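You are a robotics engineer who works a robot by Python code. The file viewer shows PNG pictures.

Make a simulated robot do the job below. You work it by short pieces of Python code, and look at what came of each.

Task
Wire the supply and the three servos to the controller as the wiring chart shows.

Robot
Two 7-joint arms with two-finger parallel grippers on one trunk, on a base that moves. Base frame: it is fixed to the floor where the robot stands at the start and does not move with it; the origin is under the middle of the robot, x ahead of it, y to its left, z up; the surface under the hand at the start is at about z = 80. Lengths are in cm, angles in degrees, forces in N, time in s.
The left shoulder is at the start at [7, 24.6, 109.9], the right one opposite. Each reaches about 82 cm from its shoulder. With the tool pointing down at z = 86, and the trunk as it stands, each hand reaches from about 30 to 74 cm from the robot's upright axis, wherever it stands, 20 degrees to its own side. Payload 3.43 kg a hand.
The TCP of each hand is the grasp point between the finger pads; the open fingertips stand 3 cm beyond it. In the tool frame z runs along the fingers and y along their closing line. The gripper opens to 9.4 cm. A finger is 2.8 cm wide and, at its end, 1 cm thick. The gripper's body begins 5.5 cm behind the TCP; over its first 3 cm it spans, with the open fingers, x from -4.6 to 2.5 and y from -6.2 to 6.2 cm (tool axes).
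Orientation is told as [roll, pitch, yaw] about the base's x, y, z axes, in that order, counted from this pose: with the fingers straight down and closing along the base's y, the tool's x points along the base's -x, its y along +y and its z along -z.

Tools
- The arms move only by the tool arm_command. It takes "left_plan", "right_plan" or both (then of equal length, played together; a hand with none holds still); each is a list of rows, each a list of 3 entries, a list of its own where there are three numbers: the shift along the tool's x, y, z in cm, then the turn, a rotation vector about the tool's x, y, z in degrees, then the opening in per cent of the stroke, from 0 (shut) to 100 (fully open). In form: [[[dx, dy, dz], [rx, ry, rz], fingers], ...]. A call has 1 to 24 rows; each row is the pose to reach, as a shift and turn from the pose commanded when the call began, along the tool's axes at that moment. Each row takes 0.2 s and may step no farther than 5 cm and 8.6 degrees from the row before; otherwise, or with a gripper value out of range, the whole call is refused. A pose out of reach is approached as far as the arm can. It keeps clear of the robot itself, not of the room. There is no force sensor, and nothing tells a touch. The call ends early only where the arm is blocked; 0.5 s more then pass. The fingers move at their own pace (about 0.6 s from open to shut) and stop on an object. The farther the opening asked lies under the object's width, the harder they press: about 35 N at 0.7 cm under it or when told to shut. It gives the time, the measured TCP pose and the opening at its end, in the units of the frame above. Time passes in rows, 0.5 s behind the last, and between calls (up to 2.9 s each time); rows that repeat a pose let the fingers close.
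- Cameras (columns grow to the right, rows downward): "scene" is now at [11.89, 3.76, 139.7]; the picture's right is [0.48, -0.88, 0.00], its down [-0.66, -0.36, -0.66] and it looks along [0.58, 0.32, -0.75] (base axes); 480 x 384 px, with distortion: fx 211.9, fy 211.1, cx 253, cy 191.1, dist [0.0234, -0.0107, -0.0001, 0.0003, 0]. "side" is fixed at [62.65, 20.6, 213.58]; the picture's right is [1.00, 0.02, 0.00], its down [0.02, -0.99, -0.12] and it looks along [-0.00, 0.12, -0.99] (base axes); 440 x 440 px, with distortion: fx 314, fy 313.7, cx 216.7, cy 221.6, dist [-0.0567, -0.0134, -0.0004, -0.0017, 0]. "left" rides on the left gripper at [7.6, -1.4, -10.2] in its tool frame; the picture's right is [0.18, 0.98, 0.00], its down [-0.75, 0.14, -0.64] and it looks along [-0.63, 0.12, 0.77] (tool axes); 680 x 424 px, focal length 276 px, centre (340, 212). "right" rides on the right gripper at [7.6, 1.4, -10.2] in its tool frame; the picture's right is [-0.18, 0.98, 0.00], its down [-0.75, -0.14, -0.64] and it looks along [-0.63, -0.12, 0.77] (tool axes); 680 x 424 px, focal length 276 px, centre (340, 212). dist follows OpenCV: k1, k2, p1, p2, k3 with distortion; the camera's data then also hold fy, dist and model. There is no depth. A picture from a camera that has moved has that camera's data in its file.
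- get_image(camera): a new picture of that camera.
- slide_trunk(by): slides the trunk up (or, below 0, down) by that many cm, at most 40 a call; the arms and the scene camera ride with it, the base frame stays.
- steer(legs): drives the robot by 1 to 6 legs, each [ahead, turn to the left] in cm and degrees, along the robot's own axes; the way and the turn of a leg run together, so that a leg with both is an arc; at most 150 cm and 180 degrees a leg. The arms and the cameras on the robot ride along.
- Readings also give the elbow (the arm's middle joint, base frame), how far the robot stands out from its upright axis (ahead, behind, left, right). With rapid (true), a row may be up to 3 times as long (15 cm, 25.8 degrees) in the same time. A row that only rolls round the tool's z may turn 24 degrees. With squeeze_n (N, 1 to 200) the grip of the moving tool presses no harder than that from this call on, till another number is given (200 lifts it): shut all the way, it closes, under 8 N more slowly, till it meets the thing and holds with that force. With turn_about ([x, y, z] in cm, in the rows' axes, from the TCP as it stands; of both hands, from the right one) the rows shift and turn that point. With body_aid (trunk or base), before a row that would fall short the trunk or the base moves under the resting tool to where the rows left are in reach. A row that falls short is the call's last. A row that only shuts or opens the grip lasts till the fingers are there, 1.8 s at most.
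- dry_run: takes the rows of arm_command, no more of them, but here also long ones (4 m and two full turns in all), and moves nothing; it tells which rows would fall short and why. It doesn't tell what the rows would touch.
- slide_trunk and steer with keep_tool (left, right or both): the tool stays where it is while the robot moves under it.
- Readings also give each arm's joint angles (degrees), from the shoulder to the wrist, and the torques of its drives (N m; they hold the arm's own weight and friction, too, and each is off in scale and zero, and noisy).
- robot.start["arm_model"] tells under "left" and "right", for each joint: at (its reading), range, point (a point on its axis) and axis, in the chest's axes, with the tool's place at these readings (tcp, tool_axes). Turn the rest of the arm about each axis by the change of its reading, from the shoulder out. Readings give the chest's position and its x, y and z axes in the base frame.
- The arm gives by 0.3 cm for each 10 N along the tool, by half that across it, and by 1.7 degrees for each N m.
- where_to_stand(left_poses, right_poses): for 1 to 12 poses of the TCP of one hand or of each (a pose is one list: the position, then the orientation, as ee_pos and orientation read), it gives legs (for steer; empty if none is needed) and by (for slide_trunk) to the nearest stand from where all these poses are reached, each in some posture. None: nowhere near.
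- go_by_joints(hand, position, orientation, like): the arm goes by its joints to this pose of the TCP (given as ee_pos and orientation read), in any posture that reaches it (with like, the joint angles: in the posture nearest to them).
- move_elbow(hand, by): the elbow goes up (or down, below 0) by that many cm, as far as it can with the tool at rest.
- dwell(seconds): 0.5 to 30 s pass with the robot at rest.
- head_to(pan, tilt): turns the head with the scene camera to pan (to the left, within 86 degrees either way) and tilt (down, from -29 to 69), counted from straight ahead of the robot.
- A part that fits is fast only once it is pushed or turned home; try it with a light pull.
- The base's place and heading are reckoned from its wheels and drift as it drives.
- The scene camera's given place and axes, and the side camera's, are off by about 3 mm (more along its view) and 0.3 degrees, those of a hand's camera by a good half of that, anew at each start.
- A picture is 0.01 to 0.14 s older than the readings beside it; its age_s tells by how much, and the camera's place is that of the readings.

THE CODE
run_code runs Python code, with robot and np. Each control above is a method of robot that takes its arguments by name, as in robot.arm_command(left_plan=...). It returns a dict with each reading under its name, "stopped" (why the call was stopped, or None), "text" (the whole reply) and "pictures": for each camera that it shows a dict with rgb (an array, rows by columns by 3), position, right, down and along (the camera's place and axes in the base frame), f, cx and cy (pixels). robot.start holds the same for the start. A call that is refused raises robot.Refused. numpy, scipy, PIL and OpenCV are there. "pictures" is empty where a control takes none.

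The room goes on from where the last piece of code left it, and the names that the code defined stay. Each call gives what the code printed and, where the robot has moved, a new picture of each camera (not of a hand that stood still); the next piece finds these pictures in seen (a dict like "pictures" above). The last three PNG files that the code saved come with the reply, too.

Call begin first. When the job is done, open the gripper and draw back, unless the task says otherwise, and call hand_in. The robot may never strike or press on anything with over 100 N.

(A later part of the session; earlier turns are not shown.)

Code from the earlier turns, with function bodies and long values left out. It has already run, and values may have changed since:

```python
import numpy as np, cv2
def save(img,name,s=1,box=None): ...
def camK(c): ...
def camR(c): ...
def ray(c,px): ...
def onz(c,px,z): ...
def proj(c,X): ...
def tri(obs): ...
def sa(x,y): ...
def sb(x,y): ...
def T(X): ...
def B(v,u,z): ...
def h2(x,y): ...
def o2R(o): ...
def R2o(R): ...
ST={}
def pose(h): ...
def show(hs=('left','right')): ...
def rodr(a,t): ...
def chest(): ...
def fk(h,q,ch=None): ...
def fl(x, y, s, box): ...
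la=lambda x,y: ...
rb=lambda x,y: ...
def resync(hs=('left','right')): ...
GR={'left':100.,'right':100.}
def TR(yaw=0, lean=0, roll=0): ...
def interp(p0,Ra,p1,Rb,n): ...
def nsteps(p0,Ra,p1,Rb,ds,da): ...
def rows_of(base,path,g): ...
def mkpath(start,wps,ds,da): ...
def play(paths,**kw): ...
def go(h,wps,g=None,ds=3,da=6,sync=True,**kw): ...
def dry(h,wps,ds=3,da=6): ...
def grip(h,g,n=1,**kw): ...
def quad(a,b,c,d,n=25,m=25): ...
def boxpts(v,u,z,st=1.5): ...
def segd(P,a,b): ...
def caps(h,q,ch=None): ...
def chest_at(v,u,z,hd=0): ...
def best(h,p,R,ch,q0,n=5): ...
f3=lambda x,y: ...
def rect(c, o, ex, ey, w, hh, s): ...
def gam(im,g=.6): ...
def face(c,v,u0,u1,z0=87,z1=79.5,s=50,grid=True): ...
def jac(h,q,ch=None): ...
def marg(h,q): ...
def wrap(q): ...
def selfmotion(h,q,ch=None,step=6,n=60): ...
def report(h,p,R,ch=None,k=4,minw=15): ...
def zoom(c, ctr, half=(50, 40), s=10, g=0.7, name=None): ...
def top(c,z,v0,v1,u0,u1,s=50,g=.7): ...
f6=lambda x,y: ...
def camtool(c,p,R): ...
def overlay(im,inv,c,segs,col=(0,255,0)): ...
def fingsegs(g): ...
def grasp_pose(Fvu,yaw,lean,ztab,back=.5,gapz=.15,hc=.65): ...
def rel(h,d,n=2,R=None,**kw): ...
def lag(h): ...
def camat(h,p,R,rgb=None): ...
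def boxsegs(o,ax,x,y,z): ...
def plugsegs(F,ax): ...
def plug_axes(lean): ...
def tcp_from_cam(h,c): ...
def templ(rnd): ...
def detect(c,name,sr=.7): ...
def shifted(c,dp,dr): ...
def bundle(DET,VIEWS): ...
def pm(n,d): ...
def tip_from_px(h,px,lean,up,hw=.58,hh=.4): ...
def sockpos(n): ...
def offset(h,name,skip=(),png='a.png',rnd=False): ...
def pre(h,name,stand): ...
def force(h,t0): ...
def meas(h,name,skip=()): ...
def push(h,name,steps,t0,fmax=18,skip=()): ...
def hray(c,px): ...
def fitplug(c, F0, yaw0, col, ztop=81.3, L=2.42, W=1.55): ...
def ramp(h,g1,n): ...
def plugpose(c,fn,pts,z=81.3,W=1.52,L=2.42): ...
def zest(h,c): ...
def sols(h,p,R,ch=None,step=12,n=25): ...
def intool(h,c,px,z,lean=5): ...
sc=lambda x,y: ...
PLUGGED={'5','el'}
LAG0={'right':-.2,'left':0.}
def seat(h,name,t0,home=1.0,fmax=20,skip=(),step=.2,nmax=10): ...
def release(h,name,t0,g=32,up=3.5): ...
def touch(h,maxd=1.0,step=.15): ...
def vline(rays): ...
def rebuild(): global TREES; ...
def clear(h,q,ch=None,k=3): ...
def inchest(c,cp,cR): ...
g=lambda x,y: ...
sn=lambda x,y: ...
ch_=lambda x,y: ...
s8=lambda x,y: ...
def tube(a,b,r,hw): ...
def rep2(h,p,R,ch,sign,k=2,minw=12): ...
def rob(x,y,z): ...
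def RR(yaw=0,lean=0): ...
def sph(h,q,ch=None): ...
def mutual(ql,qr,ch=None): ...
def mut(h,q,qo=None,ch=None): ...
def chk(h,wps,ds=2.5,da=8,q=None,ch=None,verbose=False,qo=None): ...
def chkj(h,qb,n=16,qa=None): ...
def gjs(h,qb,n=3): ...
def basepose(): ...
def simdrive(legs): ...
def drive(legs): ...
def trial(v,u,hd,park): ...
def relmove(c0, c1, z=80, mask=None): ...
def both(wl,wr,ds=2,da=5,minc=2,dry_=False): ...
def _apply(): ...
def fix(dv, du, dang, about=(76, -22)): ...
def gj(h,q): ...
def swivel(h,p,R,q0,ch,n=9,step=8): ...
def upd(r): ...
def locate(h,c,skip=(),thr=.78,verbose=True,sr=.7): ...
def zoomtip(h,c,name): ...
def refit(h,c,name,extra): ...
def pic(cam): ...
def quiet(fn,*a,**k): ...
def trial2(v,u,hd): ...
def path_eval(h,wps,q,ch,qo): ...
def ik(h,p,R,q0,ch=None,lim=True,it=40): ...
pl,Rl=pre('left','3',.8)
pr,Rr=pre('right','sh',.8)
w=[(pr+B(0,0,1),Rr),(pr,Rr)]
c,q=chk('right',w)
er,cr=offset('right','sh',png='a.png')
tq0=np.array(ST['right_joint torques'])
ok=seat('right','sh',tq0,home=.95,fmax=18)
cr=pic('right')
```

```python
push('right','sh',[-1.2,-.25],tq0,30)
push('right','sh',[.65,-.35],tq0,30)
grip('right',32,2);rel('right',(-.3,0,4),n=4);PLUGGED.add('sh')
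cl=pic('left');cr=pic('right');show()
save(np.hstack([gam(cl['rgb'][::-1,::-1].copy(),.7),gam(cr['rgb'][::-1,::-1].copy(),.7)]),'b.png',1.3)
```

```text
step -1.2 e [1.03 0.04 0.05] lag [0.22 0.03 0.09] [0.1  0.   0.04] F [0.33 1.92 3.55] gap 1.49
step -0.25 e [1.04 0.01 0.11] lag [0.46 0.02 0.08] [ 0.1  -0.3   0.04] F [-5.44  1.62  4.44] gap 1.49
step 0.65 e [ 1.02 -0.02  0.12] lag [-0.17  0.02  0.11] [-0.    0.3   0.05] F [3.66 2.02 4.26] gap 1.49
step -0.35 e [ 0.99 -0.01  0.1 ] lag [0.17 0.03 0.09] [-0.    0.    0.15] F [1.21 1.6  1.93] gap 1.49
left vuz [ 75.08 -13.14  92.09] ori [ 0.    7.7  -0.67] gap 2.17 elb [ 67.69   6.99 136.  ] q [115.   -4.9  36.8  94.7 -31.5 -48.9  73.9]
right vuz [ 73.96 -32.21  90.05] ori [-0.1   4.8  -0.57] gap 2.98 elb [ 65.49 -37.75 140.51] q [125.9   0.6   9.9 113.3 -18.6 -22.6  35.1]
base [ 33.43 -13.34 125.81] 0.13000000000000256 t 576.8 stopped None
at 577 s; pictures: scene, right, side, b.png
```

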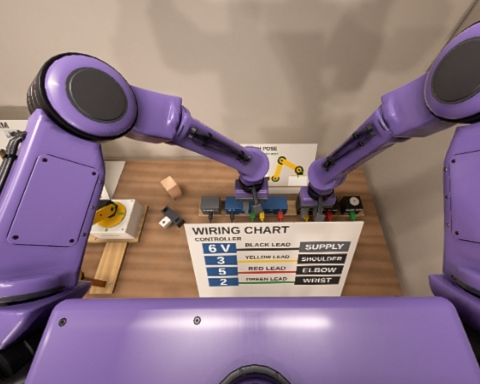

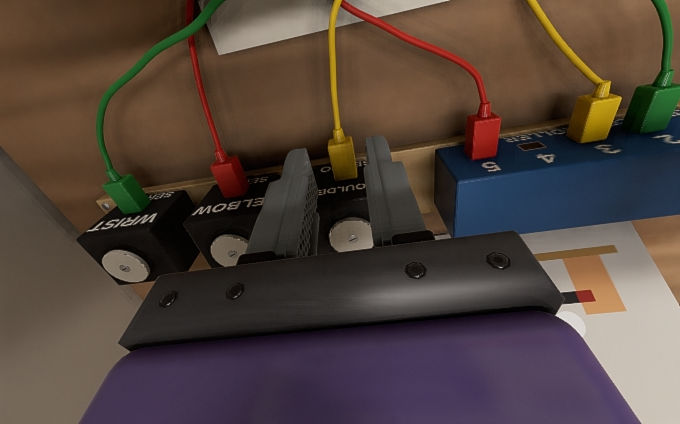

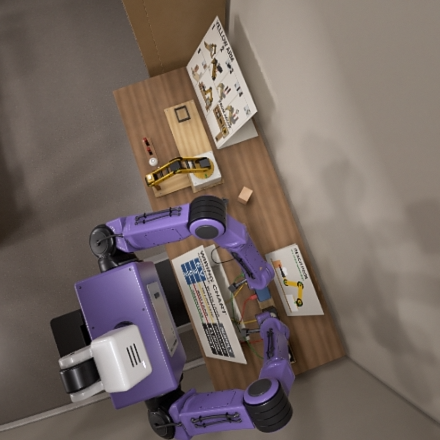

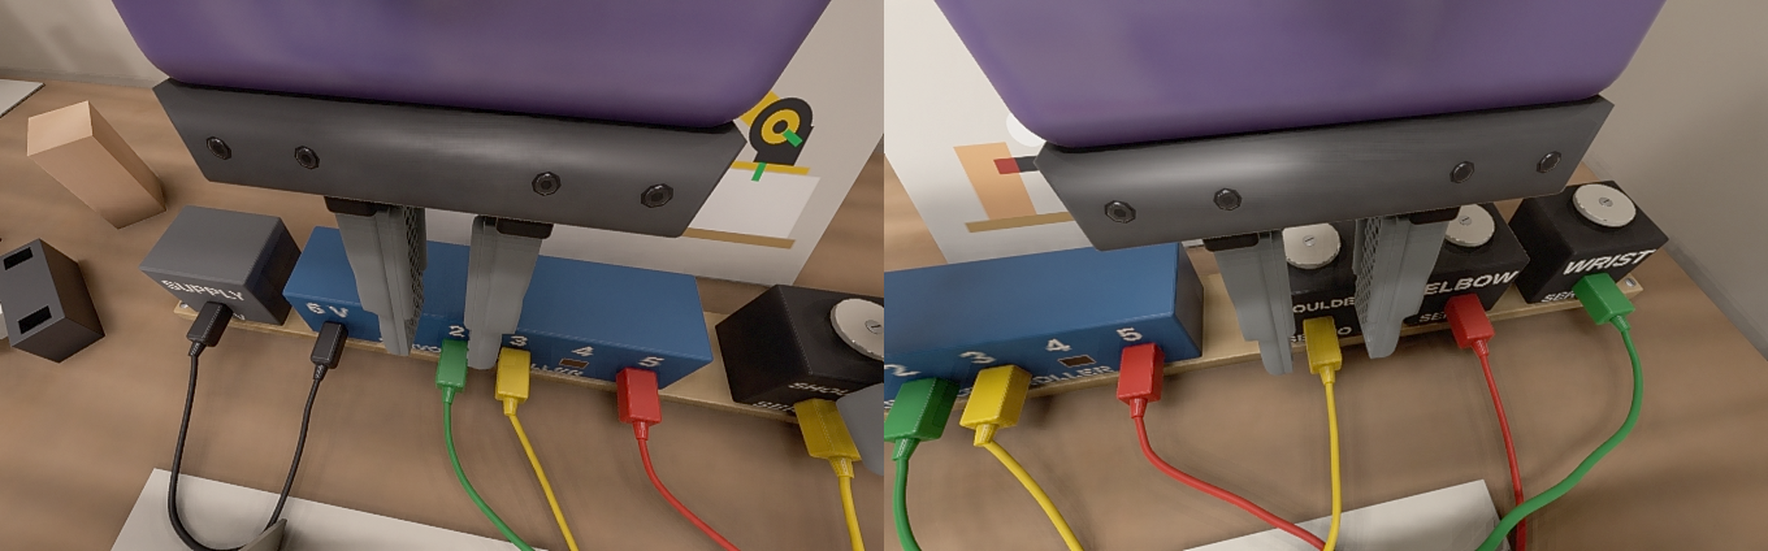

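```python
wl=[(B(78,-11,96),TR(0,6)),(B(81,-9,99),TR(0,5))];wr=[(B(77,-33,95),TR(0,5)),(B(81,-36,99),TR(0,5))]
if both(wl,wr,minc=1.5):
    cl=pic('left');cr=pic('right')
    a=top(cl,83.9,71.5,79,4,-26,50);b=top(cr,83.9,71.5,79,-21,-51,50)
    save(np.vstack([a,b]),'a.png')
```

```text
both (3.7, 'cam', 'chart', 'right') arms (5.9, 'body2', 'body2') err 0.0 marg {'left': 20, 'right': 25} minq6 {'left': 51, 'right': 26} span 20.0 27.0
   left [122   4  38  93 -27 -59  69] elb [ 66.49  11.51 139.04]
   right [135  11  11 105 -12 -46  32] elb [ 62.61 -42.94 143.95]
at 579 s; pictures: scene, right, left, side, a.png
```

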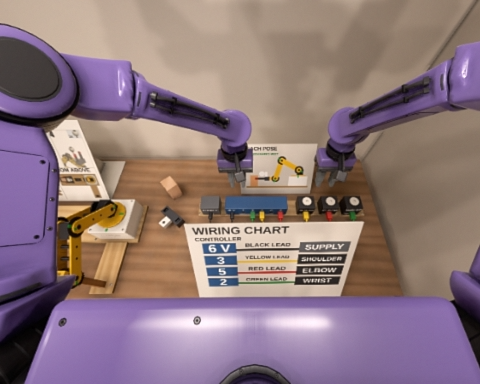

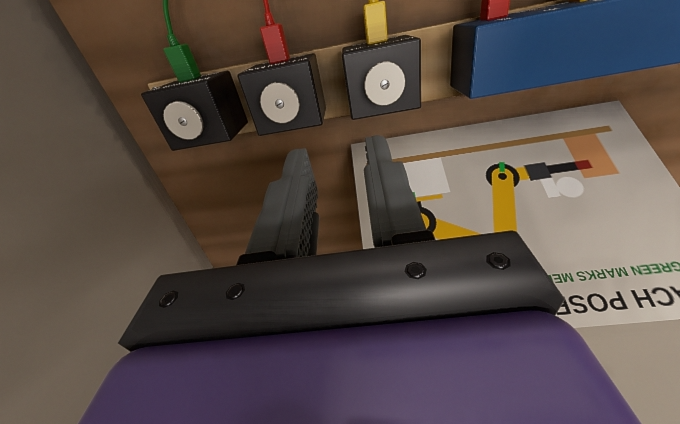

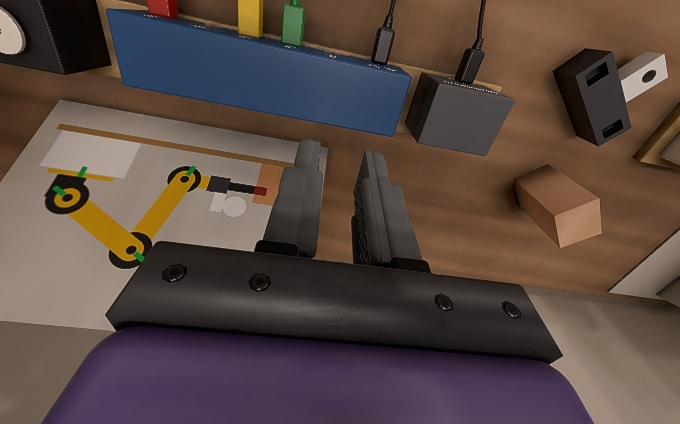

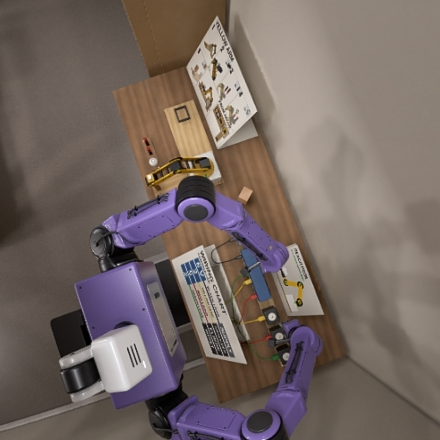

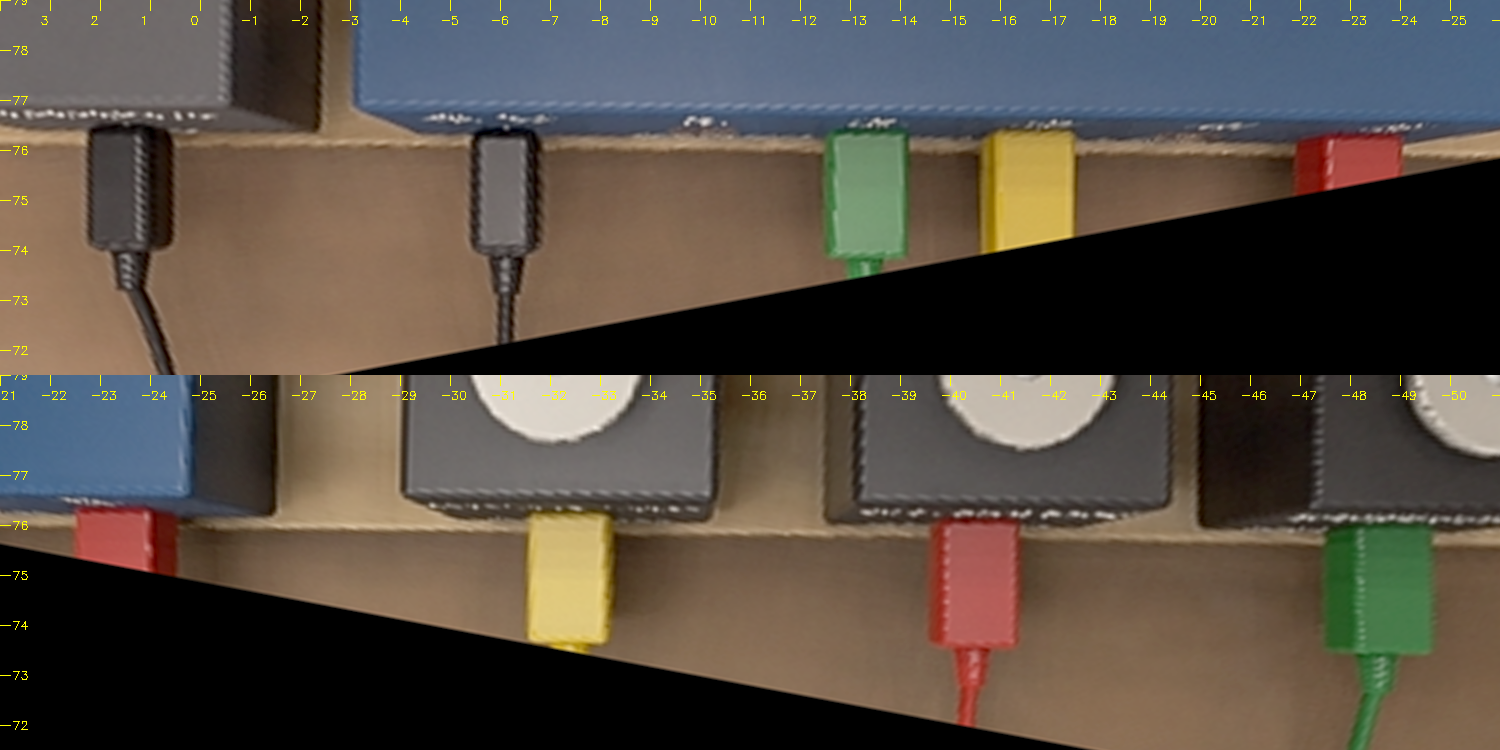

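```python
wl=[(B(82,-4,108),TR(0,2)),(B(83,0,116),TR(0,0))];wr=[(B(82,-31,108),TR(0,2)),(B(83,-26,116),TR(0,0))]
GR['left']=100;GR['right']=100
if both(wl,wr):
    drive([[-30,0]])
    upd(robot.dwell(seconds=2));show()
    cs=pic('scene');sd=pic('side');save(cs['rgb'],'a.png',2.5);save(sd['rgb'],'b.png',5,(160,200,340,390))
```

```text
both (8.6, 'cam', 'chart', 'right') arms (11.8, 'body2', 'body2') err 0.0 marg {'left': 26, 'right': 17} minq6 {'left': 60, 'right': 46} span 26.0 27.1
   left [144  21  38 100 -19 -77  65] elb [ 58.82  20.11 146.77]
   right [153   4  22  99   3 -68  45] elb [ 56.   -38.69 150.41]
drive (12.6, 'body1', 'chart', 'right') base 18.6 end [  3.4 -13.4   0.1]
base [  3.12 -13.31  -0.27] None
left vuz [ 52.09   0.22 116.18] ori [ 0.   -0.3   0.23] gap 9.4 elb [ 27.9   20.23 146.99] q [144.3  21.4  37.5 100.6 -19.  -77.   65.5]
right vuz [ 52.37 -25.89 115.93] ori [0.1  0.2  0.43] gap 9.36 elb [ 25.59 -38.76 150.34] q [152.6   3.8  22.2  99.    3.  -67.9  44.9]
base [  3.12 -13.31 126.  ] -0.269999999999996 t 586.3 stopped None
at 586 s; pictures: scene, right, left, side, a.png, b.png
```

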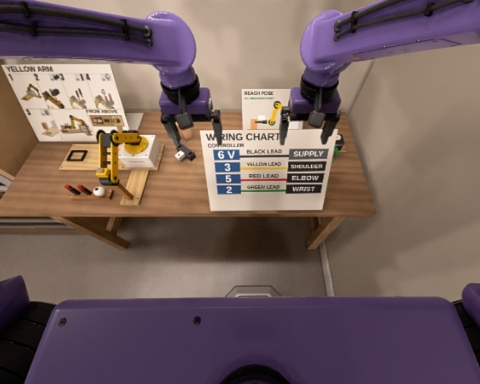

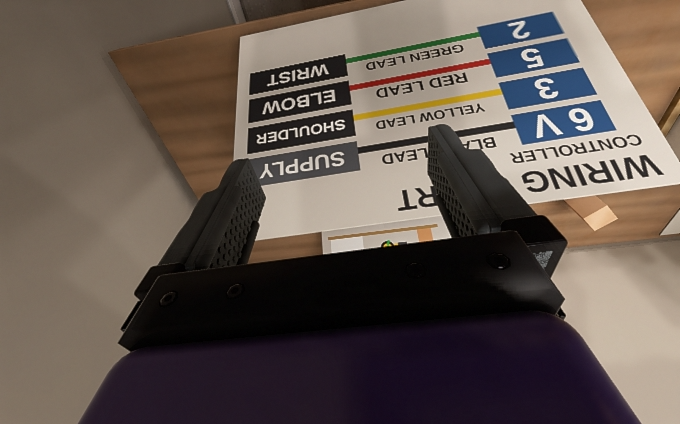

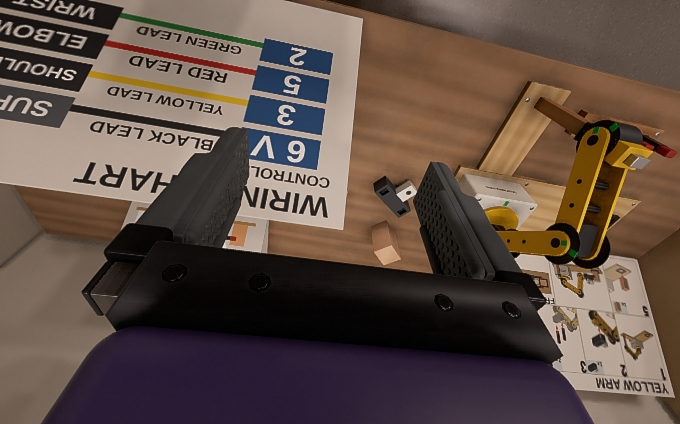

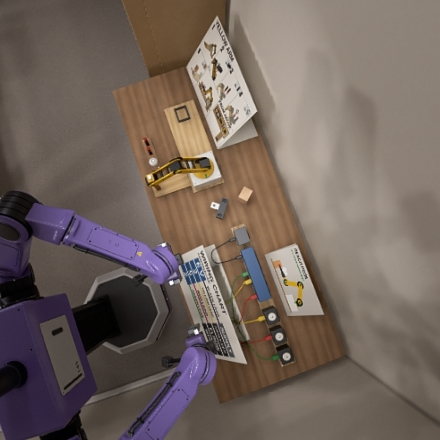

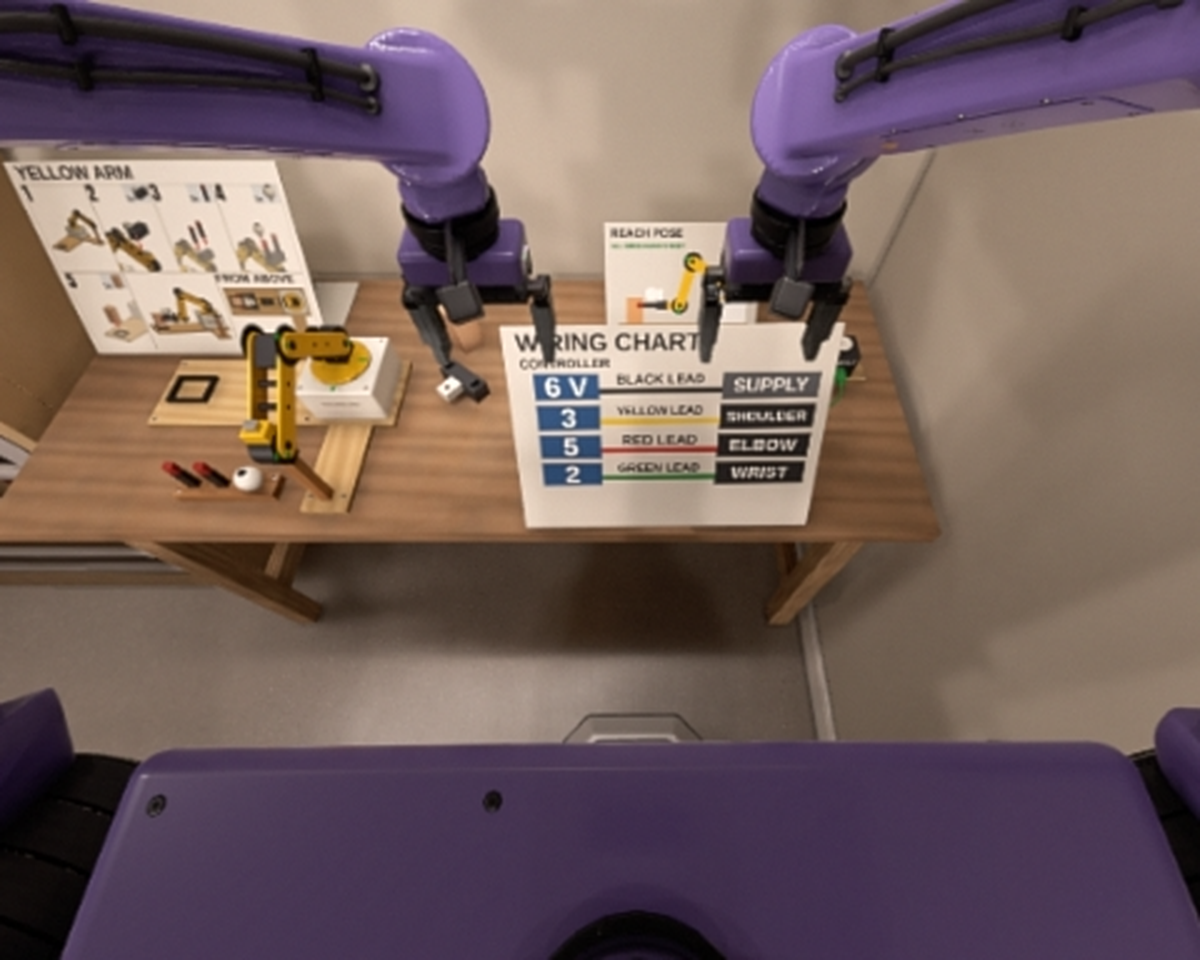

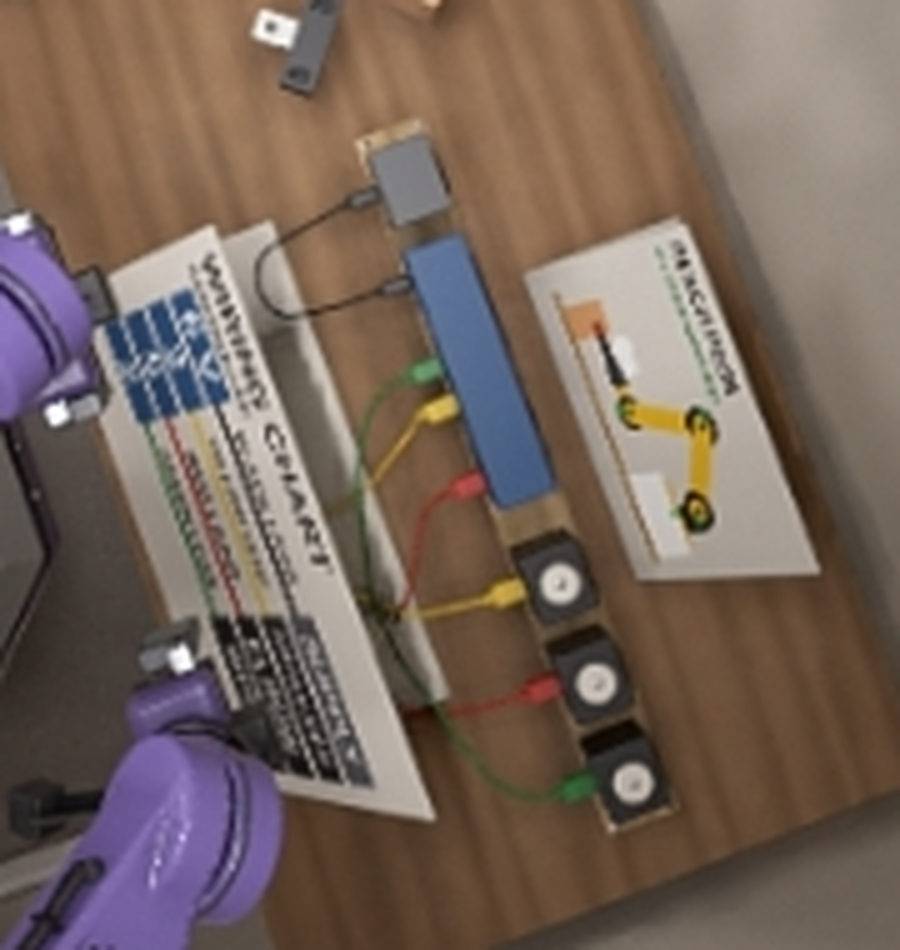

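Request:
hand_in()

```text
Handed in.
```

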